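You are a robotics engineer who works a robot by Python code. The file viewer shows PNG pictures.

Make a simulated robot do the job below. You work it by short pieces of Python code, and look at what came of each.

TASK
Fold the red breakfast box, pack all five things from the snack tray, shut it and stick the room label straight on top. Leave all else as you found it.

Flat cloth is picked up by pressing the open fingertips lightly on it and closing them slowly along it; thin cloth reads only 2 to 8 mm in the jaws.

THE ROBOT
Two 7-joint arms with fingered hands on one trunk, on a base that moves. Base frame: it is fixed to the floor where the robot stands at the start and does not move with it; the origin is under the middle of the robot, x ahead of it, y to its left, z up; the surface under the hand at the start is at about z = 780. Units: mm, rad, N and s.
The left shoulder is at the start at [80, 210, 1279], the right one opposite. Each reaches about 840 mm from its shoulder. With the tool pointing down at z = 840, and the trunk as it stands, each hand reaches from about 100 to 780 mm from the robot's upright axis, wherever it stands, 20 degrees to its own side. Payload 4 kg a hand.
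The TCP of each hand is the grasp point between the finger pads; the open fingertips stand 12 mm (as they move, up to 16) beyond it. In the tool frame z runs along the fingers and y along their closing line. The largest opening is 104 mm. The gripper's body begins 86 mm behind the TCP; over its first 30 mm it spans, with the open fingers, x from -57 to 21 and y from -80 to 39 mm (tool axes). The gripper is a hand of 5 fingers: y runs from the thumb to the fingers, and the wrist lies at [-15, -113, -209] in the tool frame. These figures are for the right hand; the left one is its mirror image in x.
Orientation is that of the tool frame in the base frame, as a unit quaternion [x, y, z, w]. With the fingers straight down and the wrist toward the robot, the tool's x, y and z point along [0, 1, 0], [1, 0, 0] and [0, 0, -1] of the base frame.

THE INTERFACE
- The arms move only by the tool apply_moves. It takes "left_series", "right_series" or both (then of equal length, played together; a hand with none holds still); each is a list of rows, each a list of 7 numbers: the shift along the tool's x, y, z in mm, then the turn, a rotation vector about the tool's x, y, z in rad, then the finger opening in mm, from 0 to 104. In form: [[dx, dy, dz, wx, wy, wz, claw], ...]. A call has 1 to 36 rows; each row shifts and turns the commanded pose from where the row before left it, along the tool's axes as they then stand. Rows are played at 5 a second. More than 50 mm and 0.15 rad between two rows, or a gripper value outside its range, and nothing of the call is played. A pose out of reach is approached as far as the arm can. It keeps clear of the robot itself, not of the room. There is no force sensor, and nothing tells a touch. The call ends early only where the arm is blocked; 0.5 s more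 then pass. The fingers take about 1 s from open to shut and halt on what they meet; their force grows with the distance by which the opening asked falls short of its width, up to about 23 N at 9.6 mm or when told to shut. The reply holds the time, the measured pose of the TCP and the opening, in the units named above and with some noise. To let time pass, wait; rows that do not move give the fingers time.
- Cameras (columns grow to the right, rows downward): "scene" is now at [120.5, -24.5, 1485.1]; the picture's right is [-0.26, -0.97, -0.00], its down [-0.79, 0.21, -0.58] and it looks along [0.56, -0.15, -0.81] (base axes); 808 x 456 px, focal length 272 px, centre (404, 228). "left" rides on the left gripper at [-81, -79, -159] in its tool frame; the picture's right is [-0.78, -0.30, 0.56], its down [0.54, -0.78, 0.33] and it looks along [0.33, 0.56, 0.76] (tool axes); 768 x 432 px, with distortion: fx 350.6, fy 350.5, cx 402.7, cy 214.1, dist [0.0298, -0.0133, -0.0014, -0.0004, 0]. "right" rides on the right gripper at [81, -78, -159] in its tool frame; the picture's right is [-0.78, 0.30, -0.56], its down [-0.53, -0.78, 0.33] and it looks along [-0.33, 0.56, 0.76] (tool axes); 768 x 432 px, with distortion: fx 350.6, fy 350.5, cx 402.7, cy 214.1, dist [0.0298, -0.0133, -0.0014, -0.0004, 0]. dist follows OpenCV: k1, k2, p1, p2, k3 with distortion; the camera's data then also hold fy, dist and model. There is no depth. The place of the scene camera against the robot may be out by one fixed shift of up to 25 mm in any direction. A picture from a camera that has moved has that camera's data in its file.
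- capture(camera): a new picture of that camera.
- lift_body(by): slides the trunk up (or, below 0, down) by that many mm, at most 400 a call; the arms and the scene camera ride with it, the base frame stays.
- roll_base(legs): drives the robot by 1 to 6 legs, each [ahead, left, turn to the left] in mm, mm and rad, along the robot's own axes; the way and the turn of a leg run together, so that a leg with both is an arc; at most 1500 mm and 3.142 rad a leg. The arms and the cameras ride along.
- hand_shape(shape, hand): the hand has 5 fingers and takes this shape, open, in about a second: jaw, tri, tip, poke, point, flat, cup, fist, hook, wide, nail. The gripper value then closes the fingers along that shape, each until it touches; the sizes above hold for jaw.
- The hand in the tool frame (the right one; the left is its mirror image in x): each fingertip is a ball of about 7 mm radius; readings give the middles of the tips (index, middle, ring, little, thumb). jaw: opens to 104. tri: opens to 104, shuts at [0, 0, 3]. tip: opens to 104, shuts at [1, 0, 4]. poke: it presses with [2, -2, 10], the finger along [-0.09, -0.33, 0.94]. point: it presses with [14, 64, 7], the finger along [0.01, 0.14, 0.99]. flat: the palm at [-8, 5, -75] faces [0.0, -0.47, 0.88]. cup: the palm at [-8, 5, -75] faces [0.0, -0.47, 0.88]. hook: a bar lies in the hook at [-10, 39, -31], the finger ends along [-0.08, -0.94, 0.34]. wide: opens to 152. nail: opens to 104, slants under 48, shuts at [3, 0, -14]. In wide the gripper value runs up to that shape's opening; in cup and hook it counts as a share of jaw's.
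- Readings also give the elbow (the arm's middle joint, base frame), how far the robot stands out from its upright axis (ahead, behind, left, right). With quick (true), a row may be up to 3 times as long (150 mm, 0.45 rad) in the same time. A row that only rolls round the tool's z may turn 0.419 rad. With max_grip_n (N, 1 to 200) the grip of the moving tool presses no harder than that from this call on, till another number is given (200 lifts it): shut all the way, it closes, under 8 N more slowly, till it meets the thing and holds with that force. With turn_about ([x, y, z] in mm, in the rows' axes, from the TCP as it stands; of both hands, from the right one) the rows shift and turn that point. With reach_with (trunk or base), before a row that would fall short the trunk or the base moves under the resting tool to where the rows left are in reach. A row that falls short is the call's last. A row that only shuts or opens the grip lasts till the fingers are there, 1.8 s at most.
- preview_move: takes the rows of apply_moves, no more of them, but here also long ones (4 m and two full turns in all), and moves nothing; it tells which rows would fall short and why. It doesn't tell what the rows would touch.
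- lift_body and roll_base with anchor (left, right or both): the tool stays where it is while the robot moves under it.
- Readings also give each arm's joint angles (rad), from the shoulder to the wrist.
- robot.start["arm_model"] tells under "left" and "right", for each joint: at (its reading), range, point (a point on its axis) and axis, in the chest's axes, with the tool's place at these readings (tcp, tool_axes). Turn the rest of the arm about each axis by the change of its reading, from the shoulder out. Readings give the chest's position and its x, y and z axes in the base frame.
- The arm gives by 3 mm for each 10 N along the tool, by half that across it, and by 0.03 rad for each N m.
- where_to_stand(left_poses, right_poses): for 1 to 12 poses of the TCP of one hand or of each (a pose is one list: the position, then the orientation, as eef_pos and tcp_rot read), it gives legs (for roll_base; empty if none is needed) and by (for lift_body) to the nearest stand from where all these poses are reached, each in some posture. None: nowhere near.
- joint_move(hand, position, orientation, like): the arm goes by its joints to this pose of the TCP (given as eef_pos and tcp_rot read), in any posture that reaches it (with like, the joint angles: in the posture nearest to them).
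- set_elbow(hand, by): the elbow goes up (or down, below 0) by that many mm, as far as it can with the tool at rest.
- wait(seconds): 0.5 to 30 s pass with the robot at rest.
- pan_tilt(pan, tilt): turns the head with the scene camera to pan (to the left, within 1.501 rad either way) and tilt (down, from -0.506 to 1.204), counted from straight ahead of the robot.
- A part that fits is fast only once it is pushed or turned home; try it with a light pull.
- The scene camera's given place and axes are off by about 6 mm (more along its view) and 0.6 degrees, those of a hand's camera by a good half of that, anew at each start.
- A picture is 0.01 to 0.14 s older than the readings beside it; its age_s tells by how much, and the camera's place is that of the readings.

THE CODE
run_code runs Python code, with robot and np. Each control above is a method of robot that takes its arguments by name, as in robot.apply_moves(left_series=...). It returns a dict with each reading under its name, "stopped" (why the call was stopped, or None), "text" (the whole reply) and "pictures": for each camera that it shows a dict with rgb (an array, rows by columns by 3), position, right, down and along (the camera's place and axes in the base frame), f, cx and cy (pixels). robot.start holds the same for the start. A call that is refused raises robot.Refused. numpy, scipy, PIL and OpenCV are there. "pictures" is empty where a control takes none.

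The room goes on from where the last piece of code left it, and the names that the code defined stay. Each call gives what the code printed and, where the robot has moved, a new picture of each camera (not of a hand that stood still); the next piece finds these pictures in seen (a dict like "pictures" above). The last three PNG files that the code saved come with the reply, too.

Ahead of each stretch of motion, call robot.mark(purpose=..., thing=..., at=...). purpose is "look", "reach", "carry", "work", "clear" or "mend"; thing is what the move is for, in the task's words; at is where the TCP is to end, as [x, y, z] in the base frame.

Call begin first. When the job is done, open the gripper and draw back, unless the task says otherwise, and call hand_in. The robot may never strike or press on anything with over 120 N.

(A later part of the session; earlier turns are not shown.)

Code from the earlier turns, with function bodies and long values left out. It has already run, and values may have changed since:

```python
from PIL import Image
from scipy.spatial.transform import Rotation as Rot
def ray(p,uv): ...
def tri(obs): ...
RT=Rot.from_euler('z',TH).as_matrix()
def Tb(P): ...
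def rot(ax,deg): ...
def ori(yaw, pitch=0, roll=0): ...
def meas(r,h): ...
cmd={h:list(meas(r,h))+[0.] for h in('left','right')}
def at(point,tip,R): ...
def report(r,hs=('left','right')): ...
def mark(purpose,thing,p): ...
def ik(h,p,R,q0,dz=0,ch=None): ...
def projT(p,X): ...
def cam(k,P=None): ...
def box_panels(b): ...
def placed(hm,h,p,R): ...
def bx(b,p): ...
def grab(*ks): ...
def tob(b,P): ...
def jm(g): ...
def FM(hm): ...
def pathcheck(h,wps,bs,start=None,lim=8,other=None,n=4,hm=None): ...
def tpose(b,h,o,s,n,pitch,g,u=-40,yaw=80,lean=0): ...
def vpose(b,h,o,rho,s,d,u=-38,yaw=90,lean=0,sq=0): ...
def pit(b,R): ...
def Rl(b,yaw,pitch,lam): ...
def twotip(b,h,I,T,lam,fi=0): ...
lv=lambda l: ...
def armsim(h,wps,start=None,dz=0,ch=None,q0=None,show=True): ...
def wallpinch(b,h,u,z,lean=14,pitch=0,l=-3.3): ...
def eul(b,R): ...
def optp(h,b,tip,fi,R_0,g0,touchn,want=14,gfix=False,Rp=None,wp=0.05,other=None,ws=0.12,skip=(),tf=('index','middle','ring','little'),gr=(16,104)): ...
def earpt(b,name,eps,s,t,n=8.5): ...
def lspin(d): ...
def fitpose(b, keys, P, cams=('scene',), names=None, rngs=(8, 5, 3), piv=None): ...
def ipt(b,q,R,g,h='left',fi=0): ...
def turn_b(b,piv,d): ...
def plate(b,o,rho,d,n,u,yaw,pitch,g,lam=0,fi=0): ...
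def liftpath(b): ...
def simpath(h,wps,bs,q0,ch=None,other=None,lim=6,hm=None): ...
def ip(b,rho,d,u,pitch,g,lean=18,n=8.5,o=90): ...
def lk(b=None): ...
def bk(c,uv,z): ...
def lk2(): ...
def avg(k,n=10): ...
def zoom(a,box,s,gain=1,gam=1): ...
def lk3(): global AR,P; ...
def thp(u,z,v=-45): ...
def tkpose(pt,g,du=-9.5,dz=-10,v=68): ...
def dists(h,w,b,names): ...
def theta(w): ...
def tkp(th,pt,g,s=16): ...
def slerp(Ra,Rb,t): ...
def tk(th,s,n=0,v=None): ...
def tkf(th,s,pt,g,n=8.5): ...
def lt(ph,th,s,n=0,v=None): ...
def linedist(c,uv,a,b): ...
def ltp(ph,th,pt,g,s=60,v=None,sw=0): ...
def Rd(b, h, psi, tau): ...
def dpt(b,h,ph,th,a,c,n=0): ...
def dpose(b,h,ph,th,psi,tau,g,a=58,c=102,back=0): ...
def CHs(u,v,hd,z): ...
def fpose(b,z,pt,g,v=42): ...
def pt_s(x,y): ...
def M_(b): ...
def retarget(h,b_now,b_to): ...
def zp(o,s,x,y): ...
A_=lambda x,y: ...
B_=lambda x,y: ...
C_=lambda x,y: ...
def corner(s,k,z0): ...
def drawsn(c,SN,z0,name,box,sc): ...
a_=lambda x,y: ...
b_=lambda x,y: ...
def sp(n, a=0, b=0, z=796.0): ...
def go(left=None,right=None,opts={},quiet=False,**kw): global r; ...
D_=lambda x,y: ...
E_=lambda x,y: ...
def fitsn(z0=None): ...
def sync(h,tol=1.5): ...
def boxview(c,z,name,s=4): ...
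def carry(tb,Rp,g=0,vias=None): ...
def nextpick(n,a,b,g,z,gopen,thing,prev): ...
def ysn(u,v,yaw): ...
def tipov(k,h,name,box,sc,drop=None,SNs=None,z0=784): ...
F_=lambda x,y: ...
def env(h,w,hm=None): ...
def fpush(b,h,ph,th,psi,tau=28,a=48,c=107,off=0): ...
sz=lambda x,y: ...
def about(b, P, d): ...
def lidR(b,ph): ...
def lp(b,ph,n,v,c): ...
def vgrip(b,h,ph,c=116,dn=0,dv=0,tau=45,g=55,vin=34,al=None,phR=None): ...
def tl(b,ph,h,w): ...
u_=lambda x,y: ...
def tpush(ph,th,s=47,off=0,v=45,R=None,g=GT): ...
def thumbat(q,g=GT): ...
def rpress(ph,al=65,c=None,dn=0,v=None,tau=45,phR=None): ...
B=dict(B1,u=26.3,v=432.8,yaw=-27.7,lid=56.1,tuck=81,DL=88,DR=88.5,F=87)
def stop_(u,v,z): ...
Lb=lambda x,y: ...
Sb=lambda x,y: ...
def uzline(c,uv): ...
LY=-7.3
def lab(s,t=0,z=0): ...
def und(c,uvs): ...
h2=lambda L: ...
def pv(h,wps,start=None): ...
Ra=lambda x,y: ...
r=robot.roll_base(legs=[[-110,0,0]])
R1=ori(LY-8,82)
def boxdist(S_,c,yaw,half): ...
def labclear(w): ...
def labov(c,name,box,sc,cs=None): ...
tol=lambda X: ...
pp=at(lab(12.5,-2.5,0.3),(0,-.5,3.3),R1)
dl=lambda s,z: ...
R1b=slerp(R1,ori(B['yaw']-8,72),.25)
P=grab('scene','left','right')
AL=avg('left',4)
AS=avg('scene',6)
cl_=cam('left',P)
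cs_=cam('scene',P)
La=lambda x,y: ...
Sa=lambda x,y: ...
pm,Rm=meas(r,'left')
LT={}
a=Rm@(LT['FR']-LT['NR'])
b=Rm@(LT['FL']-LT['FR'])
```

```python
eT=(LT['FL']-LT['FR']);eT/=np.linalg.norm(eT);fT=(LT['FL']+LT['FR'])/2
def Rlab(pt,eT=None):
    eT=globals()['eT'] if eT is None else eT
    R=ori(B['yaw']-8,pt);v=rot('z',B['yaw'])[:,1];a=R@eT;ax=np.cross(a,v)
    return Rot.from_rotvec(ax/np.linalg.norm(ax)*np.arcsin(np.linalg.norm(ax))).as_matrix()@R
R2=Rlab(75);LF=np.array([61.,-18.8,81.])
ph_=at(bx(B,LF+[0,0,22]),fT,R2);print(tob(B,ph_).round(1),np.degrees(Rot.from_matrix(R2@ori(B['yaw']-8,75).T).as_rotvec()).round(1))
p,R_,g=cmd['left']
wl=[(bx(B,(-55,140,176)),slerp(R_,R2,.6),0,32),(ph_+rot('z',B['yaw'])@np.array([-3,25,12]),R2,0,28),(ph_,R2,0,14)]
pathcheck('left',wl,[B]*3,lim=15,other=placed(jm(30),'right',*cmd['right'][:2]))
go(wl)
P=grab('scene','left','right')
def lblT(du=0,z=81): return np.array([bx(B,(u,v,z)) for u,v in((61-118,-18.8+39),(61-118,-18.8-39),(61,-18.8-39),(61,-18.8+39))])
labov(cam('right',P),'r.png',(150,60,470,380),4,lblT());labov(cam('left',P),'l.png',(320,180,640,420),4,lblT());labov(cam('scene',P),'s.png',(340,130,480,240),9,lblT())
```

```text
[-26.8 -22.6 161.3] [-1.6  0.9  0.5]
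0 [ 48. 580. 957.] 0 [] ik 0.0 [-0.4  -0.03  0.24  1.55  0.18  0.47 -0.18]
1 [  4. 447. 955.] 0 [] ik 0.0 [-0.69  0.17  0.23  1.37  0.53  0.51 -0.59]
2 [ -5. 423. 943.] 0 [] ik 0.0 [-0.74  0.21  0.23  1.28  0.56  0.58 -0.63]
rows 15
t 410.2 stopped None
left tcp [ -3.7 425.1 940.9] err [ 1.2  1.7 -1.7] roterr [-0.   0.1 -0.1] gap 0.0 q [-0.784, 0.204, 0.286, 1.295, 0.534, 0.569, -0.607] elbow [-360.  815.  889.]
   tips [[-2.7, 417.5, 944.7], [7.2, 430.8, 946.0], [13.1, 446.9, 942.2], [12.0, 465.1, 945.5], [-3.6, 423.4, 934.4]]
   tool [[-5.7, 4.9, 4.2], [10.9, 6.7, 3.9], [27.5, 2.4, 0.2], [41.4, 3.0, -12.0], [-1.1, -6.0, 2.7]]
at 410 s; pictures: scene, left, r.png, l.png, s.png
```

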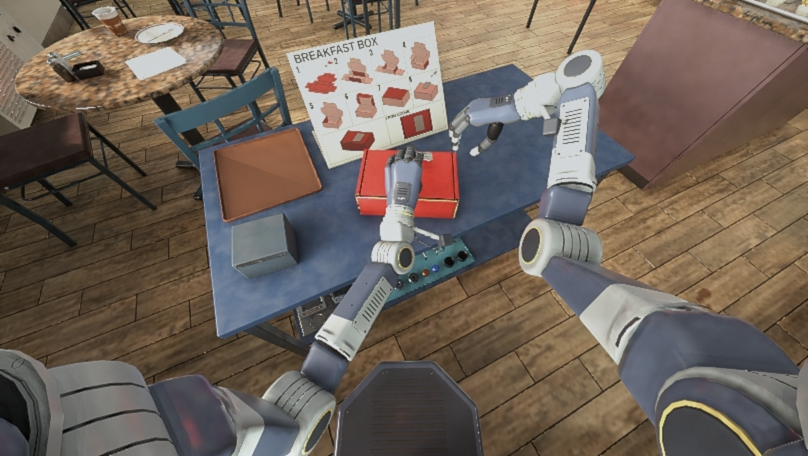

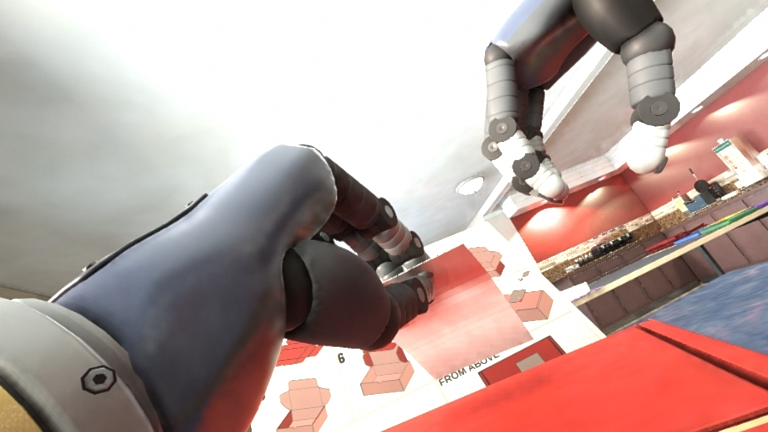

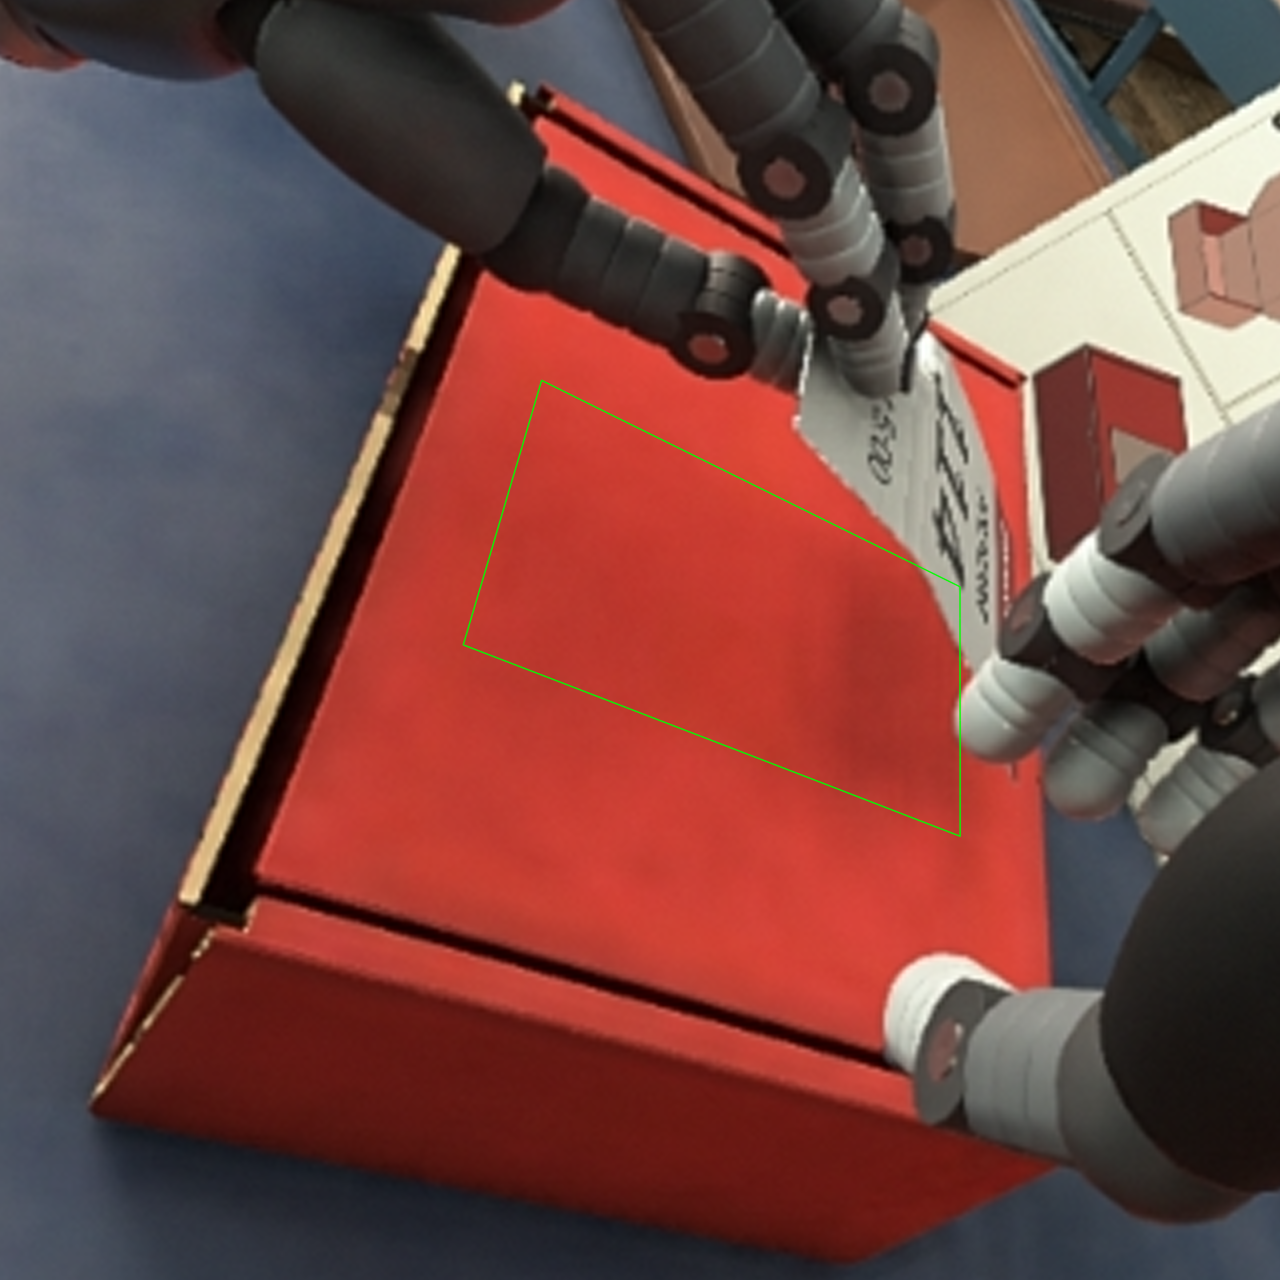

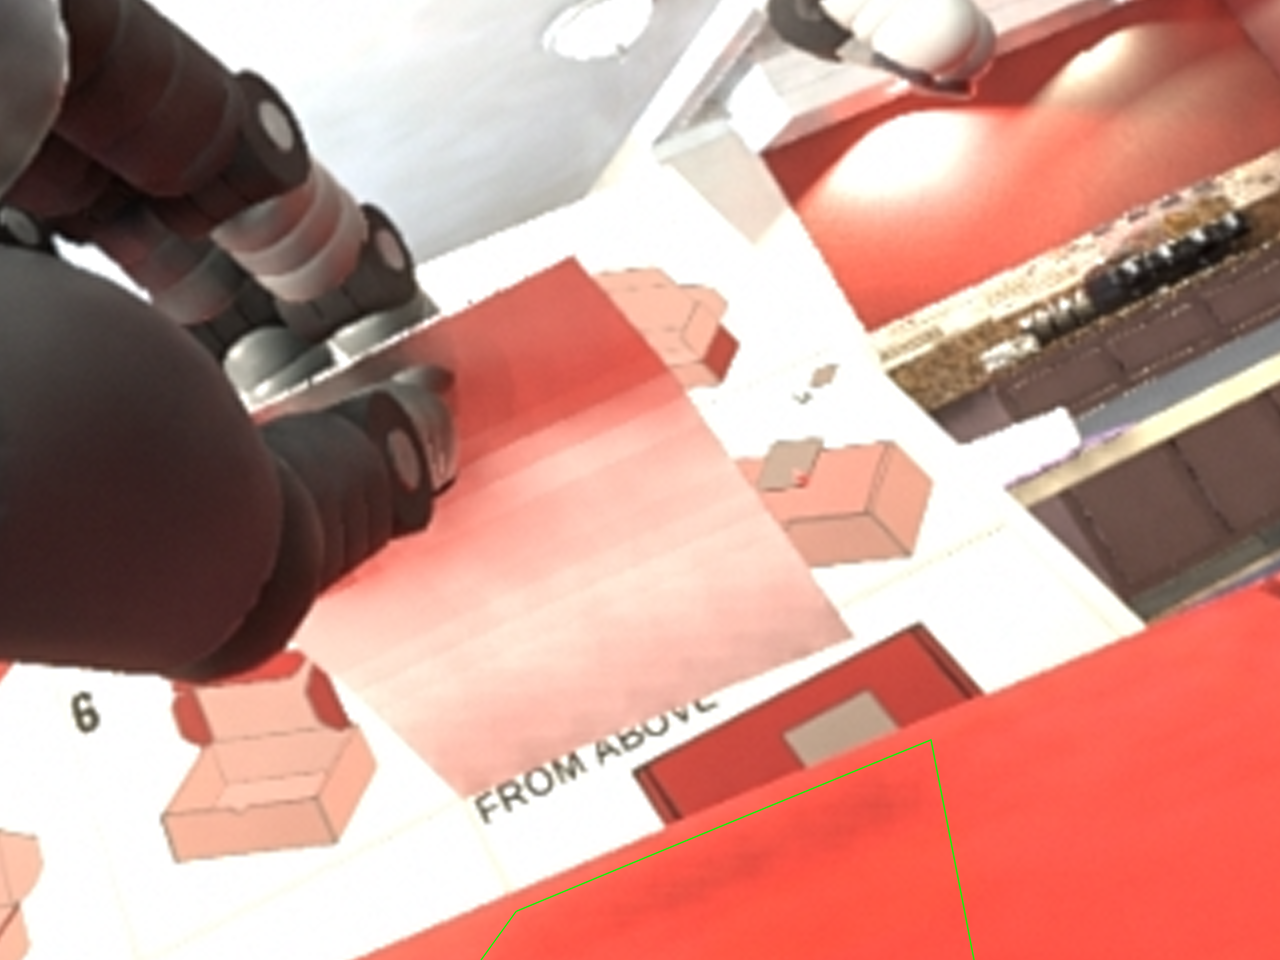

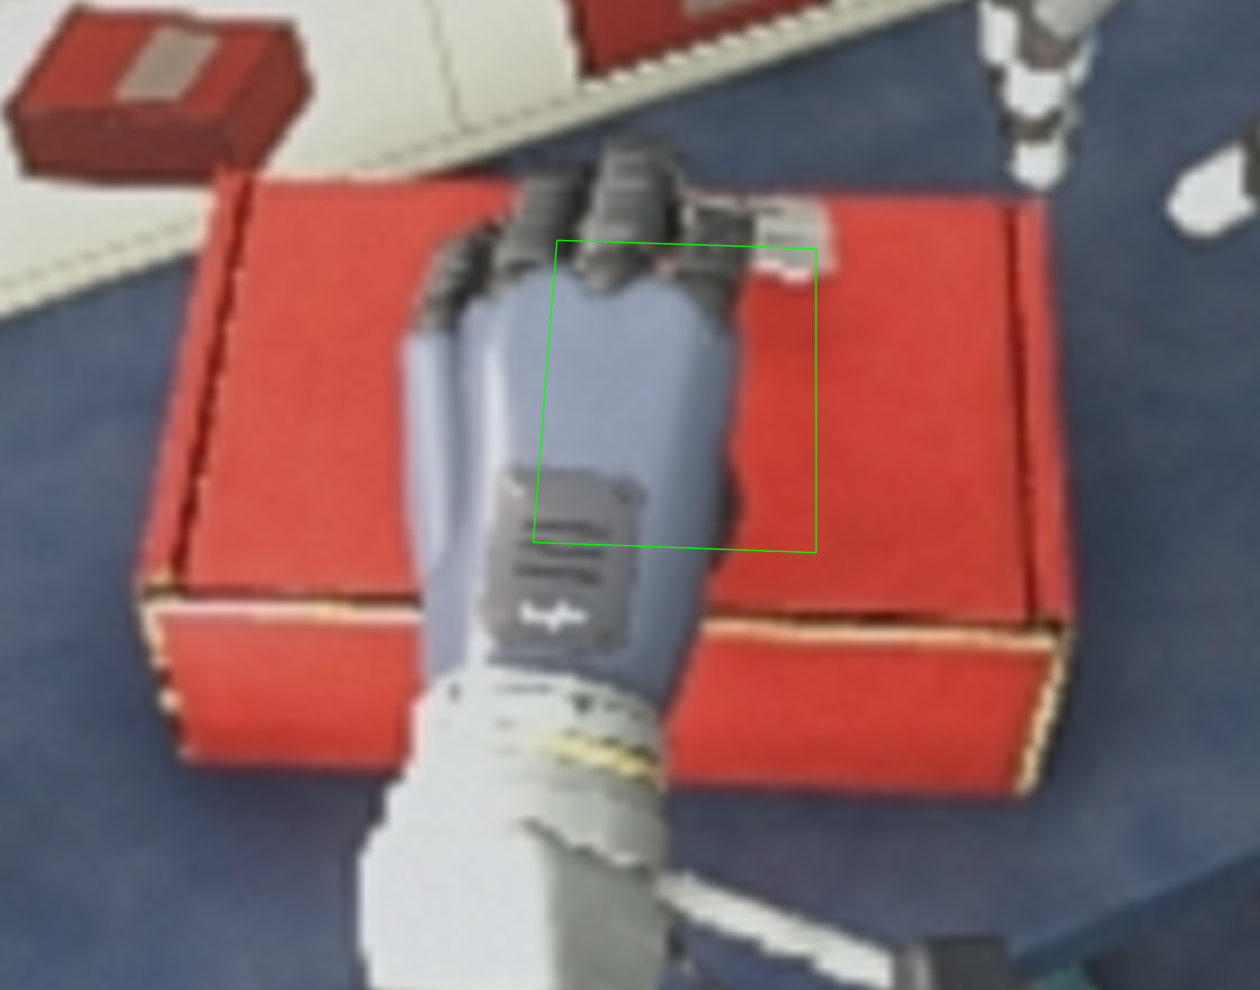

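```python
P=grab('scene','left','right')
cs_=cam('scene',P);cl_=cam('left',P);cr_=cam('right',P)
labov(cs_,'s.png',(200,90,620,400),3,lblT())
labov(cl_,'l.png',(0,0,768,432),1.8,lblT())
labov(cr_,'r.png',(0,0,768,432),1.8,lblT())
report(r)
```

```text
t 410.2 stopped None
left tcp [ -3.7 425.1 940.9] err [ 1.2  1.7 -1.7] roterr [-0.   0.1 -0.1] gap 0.0 q [-0.784, 0.204, 0.286, 1.295, 0.534, 0.569, -0.607] elbow [-360.  815.  889.]
   tips [[-2.7, 417.5, 944.7], [7.2, 430.8, 946.0], [13.1, 446.9, 942.2], [12.0, 465.1, 945.5], [-3.6, 423.4, 934.4]]
   tool [[-5.7, 4.9, 4.2], [10.9, 6.7, 3.9], [27.5, 2.4, 0.2], [41.4, 3.0, -12.0], [-1.1, -6.0, 2.7]]
right tcp [-34.7 316.3 953. ] err [-0.2 -0.2  0.3] roterr [-0.1 -0.1 -0.1] gap 30.5 q [0.106, 0.979, 0.148, 0.958, 0.805, -1.765, -1.269] elbow [-345.  355. 1005.]
   tips [[-24.3, 337.8, 954.7], [-12.0, 326.9, 954.9], [1.4, 315.0, 958.1], [11.9, 304.9, 971.7], [-47.9, 300.6, 943.3]]
   tool [[6.0, 22.8, 4.4], [-10.5, 22.5, 4.2], [-28.4, 22.9, 1.0], [-43.0, 25.6, -12.4], [0.0, -22.3, 4.0]]
at 410 s; pictures: s.png, l.png, r.png
```

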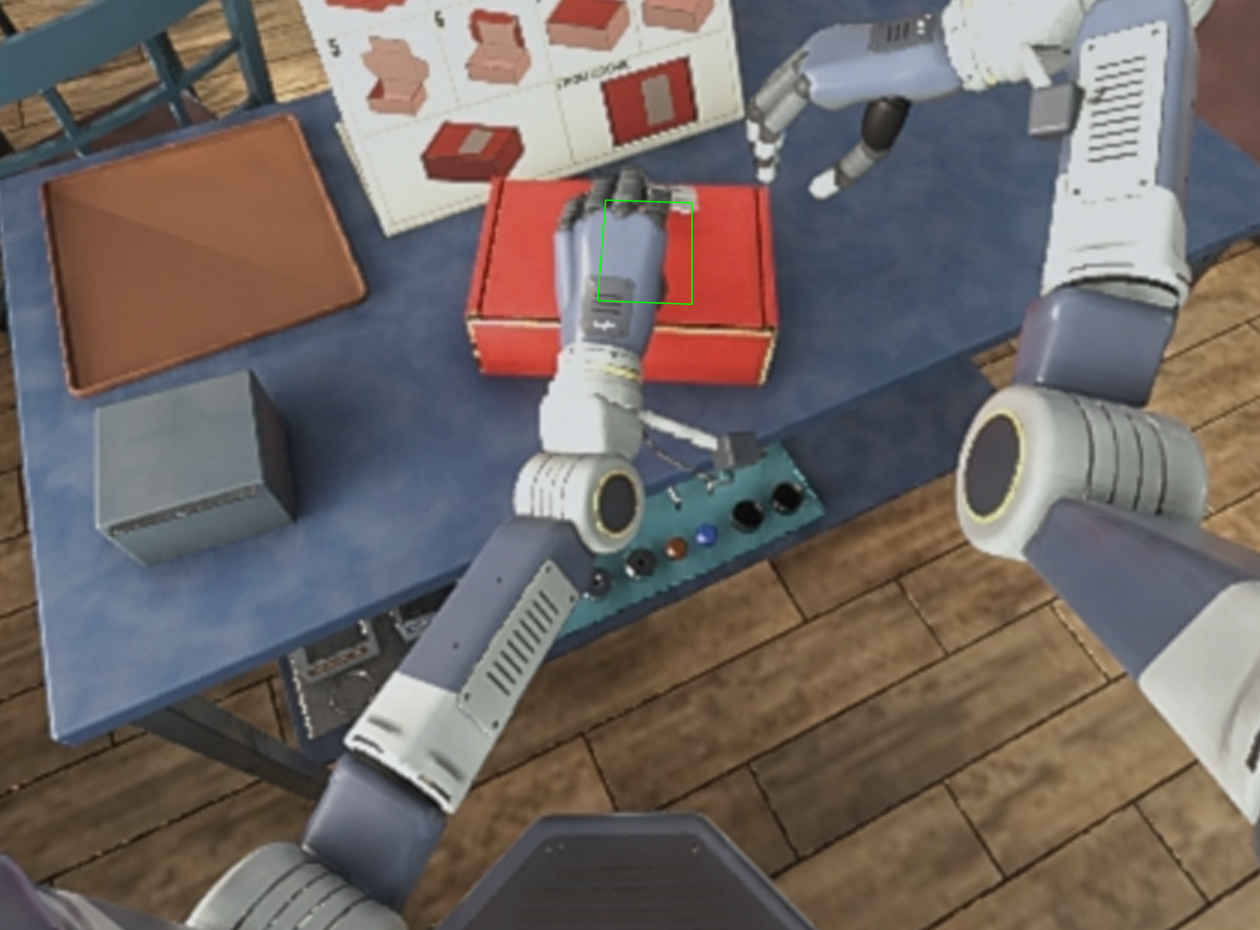

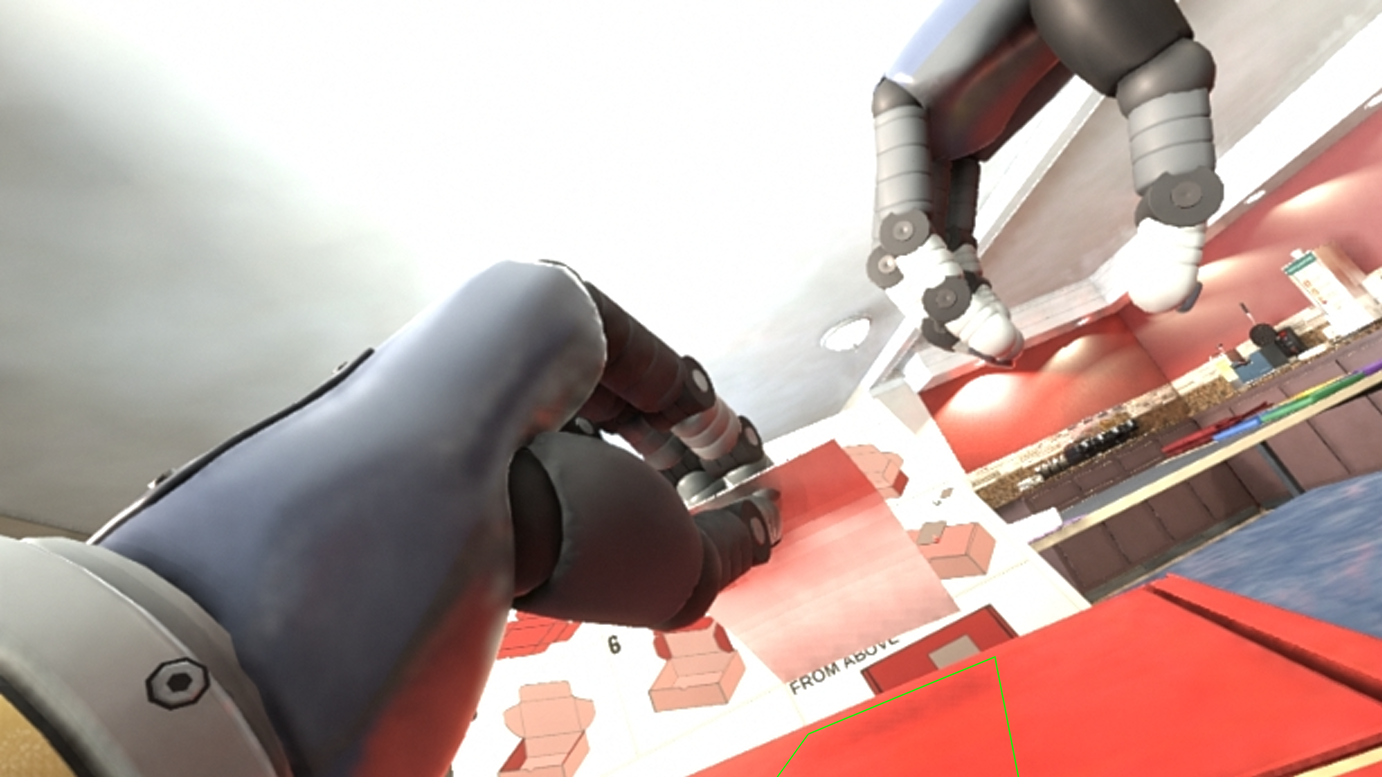

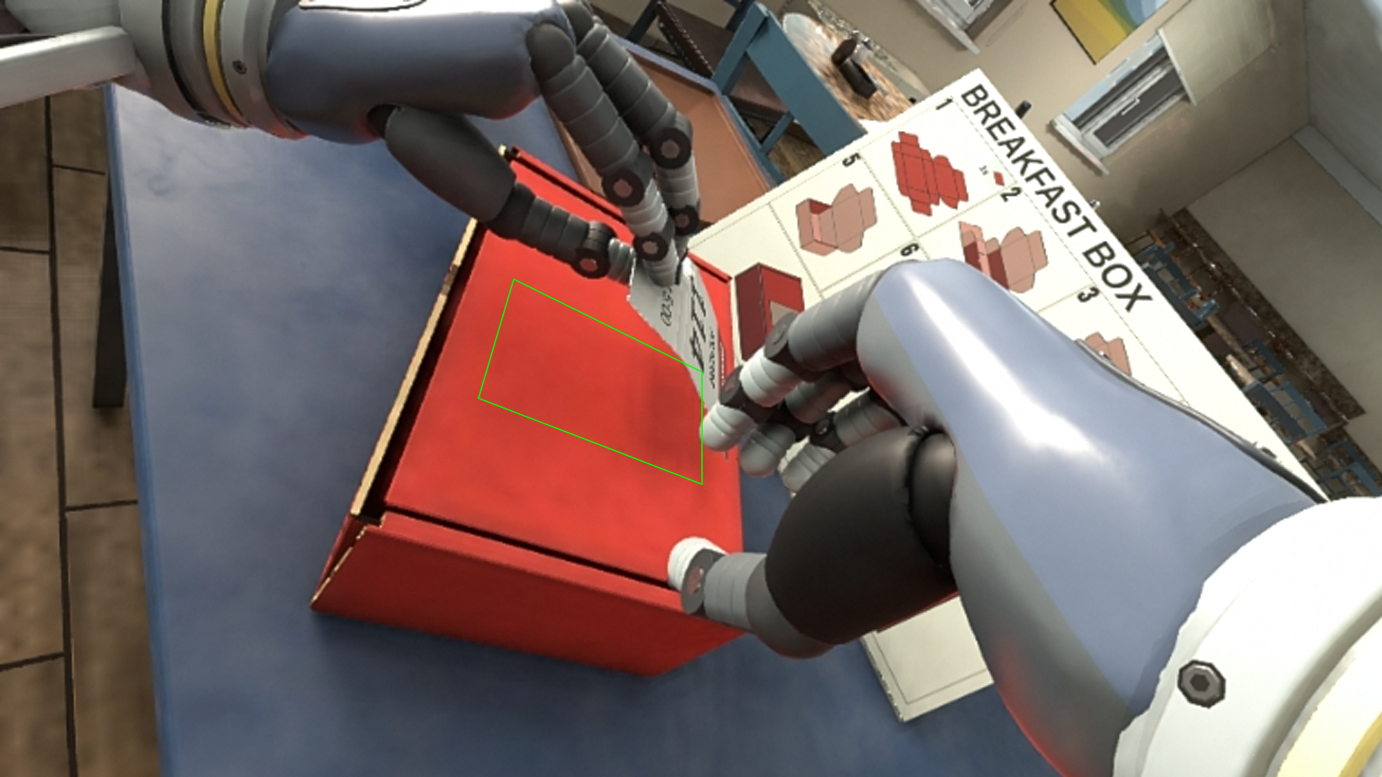

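```python
Image.fromarray(zoom(cl_['rgb'],(380,220,560,400),6)).save('l.png')
Image.fromarray(zoom(cr_['rgb'],(330,120,430,280),7)).save('r.png')
Image.fromarray(zoom(cs_['rgb'],(370,130,460,200),12)).save('s.png')
p,R=meas(r,'left')
for k,v in LT.items():
    X=p+R@v;print(k,tob(B,X).round(1),projT(cl_,X).round(1),projT(cr_,X).round(1),projT(cs_,X).round(1))
```

```text
NR [-35.4 -56.4 160.4] [[467.5 242.6]] [[343.8 170.3]] [[432.3 160.9]]
FR [ 61.  -55.4 101.2] [[532.5 336. ]] [[402.9 256.6]] [[429.9 151.4]]
FL [ 61.2  21.4 101.1] [[434.8 379.1]] [[401.  195.1]] [[400.8 150.4]]
at 410 s; pictures: l.png, r.png, s.png
```

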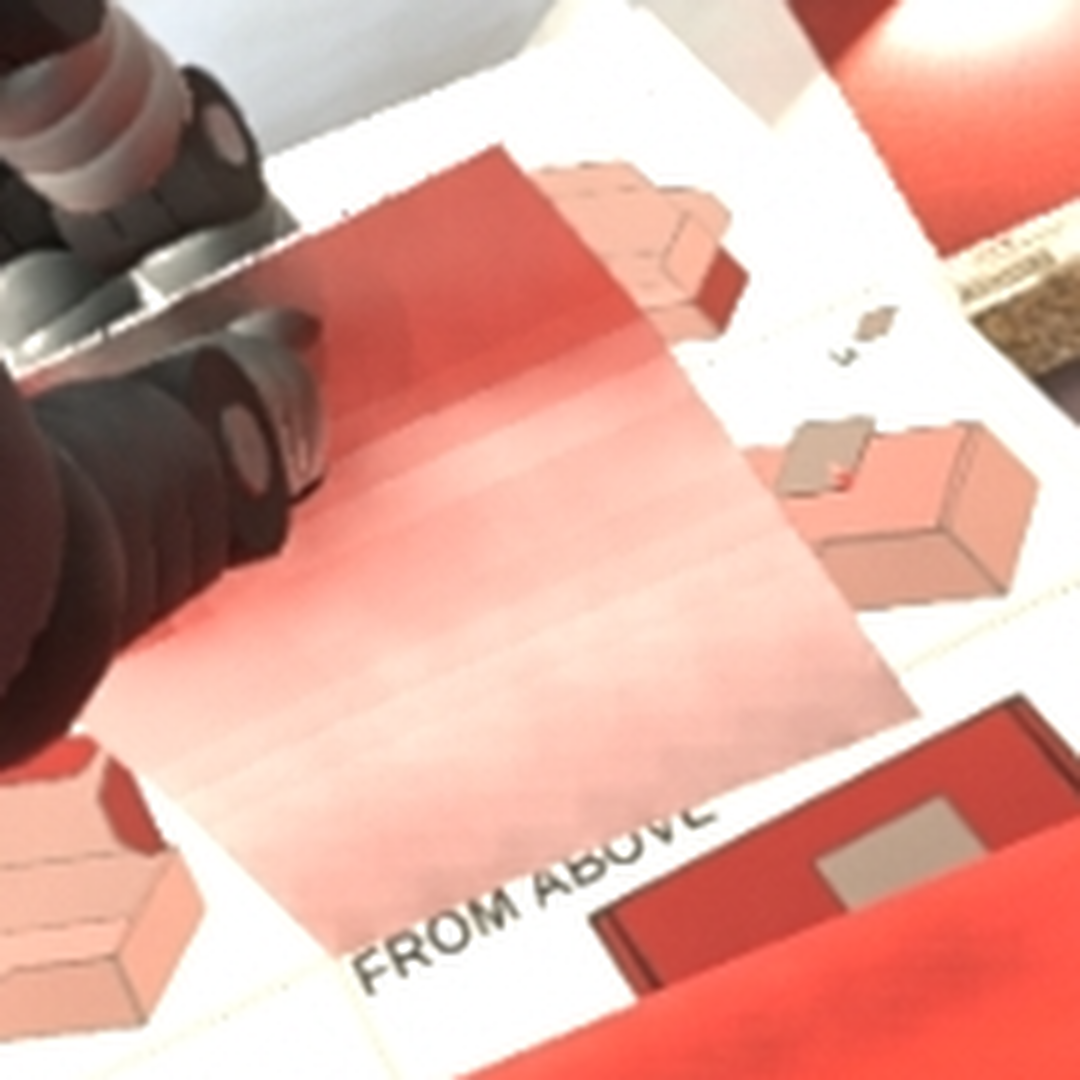

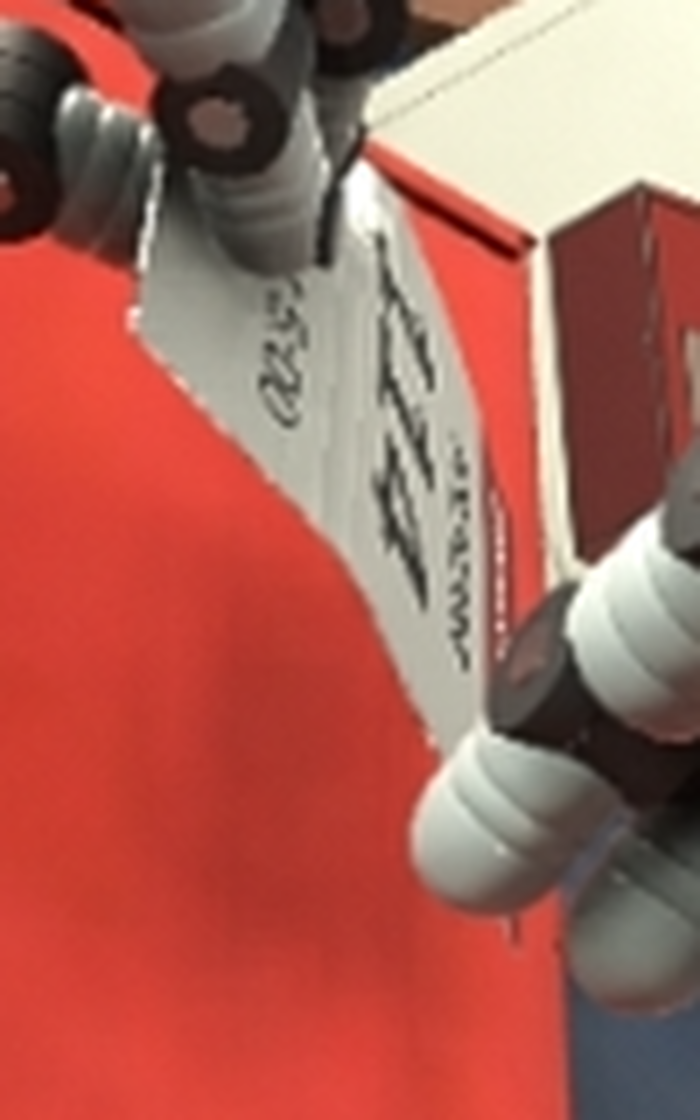

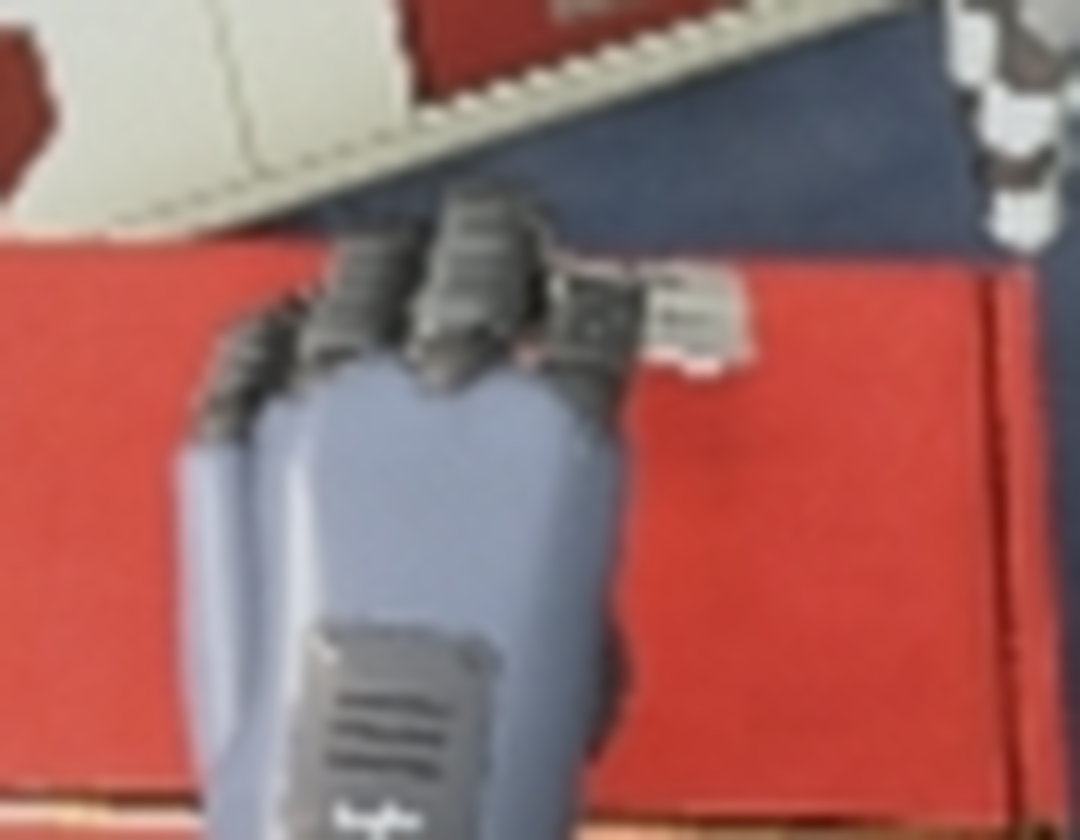

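```python
FR,e=tri([(cl_,zp((380,220),6,920,715)),(cr_,zp((330,120),7,517,945))]);FR=Tb(FR);print(tob(B,FR).round(1),e)
NR,e=tri([(cl_,zp((380,220),6,499,144)),(cr_,zp((330,120),7,133,322)),(cs_,zp((370,130),12,755,362))]);NR=Tb(NR);print(tob(B,NR).round(1),e)
NR2,e=tri([(cl_,zp((380,220),6,499,144)),(cr_,zp((330,120),7,133,322))]);NR2=Tb(NR2);print(tob(B,NR2).round(1),e)
o=Tb(cl_['position']);d=RT.T@ray(cl_,[zp((380,220),6,336,957)])[0]
for t in np.arange(270,330,5):
    X=o+d*t;print(t,tob(B,X).round(1),round(np.linalg.norm(X-FR),1))
print(np.linalg.norm(FR-NR))
```

```text
[ 61.8 -53.8 100.3] [1.2211179188756172, 1.2211179188758294]
[-33.9 -54.8 162.6] [1.5128745561829688, 1.4906043352630791, 1.78715446365255]
[-33.3 -53.3 162.2] [0.9282879262784548, 0.9282879262786525]
270 [ 47.7  16.  102.3] 71.2
275 [ 52.4  17.7 101.8] 72.1
280 [ 57.1  19.4 101.3] 73.3
285 [ 61.8  21.  100.8] 74.8
290 [ 66.4  22.7 100.3] 76.7
295 [71.1 24.4 99.8] 78.8
300 [75.8 26.1 99.3] 81.1
305 [80.5 27.7 98.8] 83.7
310 [85.2 29.4 98.3] 86.5
315 [89.9 31.1 97.8] 89.5
320 [94.5 32.8 97.3] 92.6
325 [99.2 34.5 96.8] 95.9
114.22361547209154
at 410 s; pictures: none, as the robot has not moved
```

```python
print(box_panels(B).keys())
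p,R=meas(r,'left');print(tob(B,p).round(1),tob(B,cmd['left'][0]).round(1))
for pt in (75,70,65,60):
    for z in (106,110,114):
        w=(bx(B,(-37,-24.6,z)),Rlab(pt),0)
        q,e,el=ik('left',w[0],w[1],np.array(r['left_joint angles']))
        print(pt,z,dists('left',w,B,['lid','F']),round(e,1),np.round(q,2),'minz',round(float((placed(jm(0),'left',w[0],w[1])[:,2]-placed(jm(0),'left',w[0],w[1])[:,3]).min()-780)))
print({k:(v['range'] if isinstance(v,dict) else v) for k,v in enumerate(robot.start['arm_model']['right'].get('joints',[]))} if isinstance(robot.start['arm_model']['right'],dict) else robot.start['arm_model']['right'])
for yw in (60,70,78,90):
    for pt in (0,8):
        for u in (50,-45):
            w=(bx(B,(u,-18,93)),ori(B['yaw']+yw,pt),30)
            q,e,el=ik('right',w[0],w[1],np.array(r['right_joint angles']));print(yw,pt,u,round(e,1),np.round(q,2),env('right',w))
```

```text
dict_keys(['base', 'slot0', 'slot1', 'slot2', 'slot3', 'F', 'FR', 'FL', 'B', 'BL', 'BR', 'lid', 'tuck', 'DL', 'DR', 'L', 'Li', 'R', 'Ri'])
[-26.6 -20.6 159.6] [-26.8 -22.6 161.3]
75 106 {'lid': ('thumb1', np.float64(-6.0)), 'F': ('thenar3', np.float64(-9.9))} 0.0 [-0.77  0.2   0.25  1.11  0.45  0.74 -0.5 ] minz -7
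75 110 {'lid': ('thumb1', np.float64(-2.0)), 'F': ('thenar3', np.float64(-6.2))} 0.0 [-0.77  0.2   0.25  1.12  0.46  0.73 -0.51] minz -3
75 114 {'lid': ('thenar3', np.float64(0.9)), 'F': ('thenar3', np.float64(-2.3))} 0.0 [-0.78  0.2   0.26  1.14  0.47  0.72 -0.52] minz 1
70 106 {'lid': ('thumb1', np.float64(-2.2)), 'F': ('thenar3', np.float64(-5.2))} 0.0 [-0.82  0.18  0.29  1.2   0.59  0.62 -0.62] minz 13
70 110 {'lid': ('thumb1', np.float64(1.7)), 'F': ('thenar3', np.float64(-1.4))} 0.0 [-0.82  0.18  0.29  1.22  0.6   0.61 -0.63] minz 17
70 114 {'lid': ('thenar3', np.float64(5.2)), 'F': ('thenar3', np.float64(2.4))} 0.0 [-0.82  0.18  0.3   1.23  0.61  0.6  -0.64] minz 21
65 106 {'lid': ('thumb1', np.float64(1.7)), 'F': ('thenar3', np.float64(-0.5))} 0.0 [-0.87  0.17  0.34  1.28  0.77  0.51 -0.79] minz 33
65 110 {'lid': ('thumb1', np.float64(5.5)), 'F': ('thenar3', np.float64(3.3))} 0.0 [-0.87  0.17  0.35  1.3   0.78  0.5  -0.81] minz 37
65 114 {'lid': ('thumb1', np.float64(9.5)), 'F': ('thenar3', np.float64(7.2))} 0.0 [-0.88  0.17  0.35  1.31  0.8   0.49 -0.83] minz 41
60 106 {'lid': ('thumb2', np.float64(5.2)), 'F': ('thenar3', np.float64(4.2))} 0.0 [-0.93  0.17  0.41  1.35  1.02  0.41 -1.03] minz 53
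60 110 {'lid': ('thumb2', np.float64(9.2)), 'F': ('thenar3', np.float64(8.0))} 0.0 [-0.94  0.17  0.42  1.37  1.04  0.4  -1.06] minz 57
60 114 {'lid': ('thumb2', np.float64(13.2)), 'F': ('thenar3', np.float64(11.9))} 0.0 [-0.94  0.17  0.42  1.38  1.07  0.4  -1.09] minz 61
{}
60 0 50 0.0 [-0.14  1.07 -0.01  0.63  0.5  -1.27 -0.89] [123, 327]
60 0 -45 0.0 [-0.2   0.73  0.01  1.23  0.44 -1.49 -0.74] [202, 280]
60 8 50 0.0 [-0.13  0.97  0.07  0.75  0.57 -1.24 -0.97] [129, 330]
60 8 -45 0.0 [-0.19  0.65  0.07  1.3   0.54 -1.41 -0.81] [208, 284]
70 0 50 0.0 [-0.13  1.16 -0.01  0.46  0.58 -1.3  -1.1 ] [124, 320]
70 0 -45 0.0 [-0.16  0.78 -0.    1.14  0.53 -1.54 -0.91] [202, 275]
70 8 50 0.0 [-0.1   1.07  0.06  0.57  0.66 -1.29 -1.18] [129, 324]
70 8 -45 0.0 [-0.15  0.72  0.06  1.19  0.63 -1.49 -0.99] [208, 280]
78 0 50 0.0 [-0.12  1.26 -0.01  0.26  0.63 -1.3  -1.28] [125, 316]
78 0 -45 0.0 [-0.15  0.83 -0.01  1.06  0.59 -1.58 -1.05] [204, 272]
78 8 50 0.0 [-0.08  1.18  0.06  0.36  0.71 -1.32 -1.36] [128, 320]
78 8 -45 0.0 [-0.13  0.78  0.05  1.09  0.69 -1.55 -1.12] [207, 277]
90 0 50 9.3 [-0.11  1.37 -0.01  0.05  0.67 -1.32 -1.53] [125, 311]
90 0 -45 0.0 [-0.13  0.92 -0.04  0.91  0.66 -1.65 -1.25] [204, 269]
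90 8 50 8.8 [-0.07  1.34  0.06  0.05  0.74 -1.33 -1.61] [127, 316]
90 8 -45 0.0 [-0.11  0.88  0.03  0.92  0.75 -1.63 -1.32] [206, 274]
at 410 s; pictures: none, as the robot has not moved
```

```python
wl=[(bx(B,(-27.2,-24.8,143.5)),Rlab(75),0,8),(bx(B,(-34.8,-24.8,127)),Rlab(68),0,5),(bx(B,(-39.5,-24.8,112)),Rlab(61),0,4)]
pathcheck('left',wl,[B]*3,lim=8,other=placed(jm(30),'right',*cmd['right'][:2]))
mark('carry','room label',wl[-1][0])
go(left=wl)
P=grab('scene','left','right')
cs_=cam('scene',P);cl_=cam('left',P);cr_=cam('right',P)
labov(cs_,'s.png',(340,120,480,240),8,lblT())
labov(cl_,'l.png',(300,130,768,432),2.8,lblT())
labov(cr_,'r.png',(180,80,480,330),4,lblT())
print(tob(B,meas(r,'left')[0]).round(1))
```

```text
0 [ -6. 422. 925.] 0 [] ik 0.0 [-0.78  0.22  0.27  1.22  0.5   0.63 -0.57]
1 [-13. 425. 908.] 0 [] ik 0.0 [-0.85  0.18  0.33  1.3   0.72  0.52 -0.76]
2 [-17. 428. 893.] 0 [] ik 0.0 [-0.94  0.16  0.41  1.37  1.01  0.42 -1.03]
rows 10
t 412.6 stopped None
left tcp [-14.6 430.  893.2] err [ 2.5  2.4 -0.1] roterr [-0.1 -0.2 -0.1] gap 0.0 q [-0.941, 0.154, 0.412, 1.381, 1.0, 0.421, -1.019] elbow [-373.  829.  886.]
   tips [[-12.9, 422.0, 895.9], [-2.8, 435.2, 896.6], [2.4, 451.7, 893.5], [2.1, 469.4, 899.0], [-15.5, 428.5, 886.0]]
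   tool [[-5.7, 4.9, 4.2], [10.9, 6.7, 3.9], [27.5, 2.4, 0.2], [41.4, 3.0, -12.0], [-1.3, -6.3, 3.6]]
[-38.5 -21.5 111.9]
at 413 s; pictures: scene, left, s.png, l.png, r.png
```

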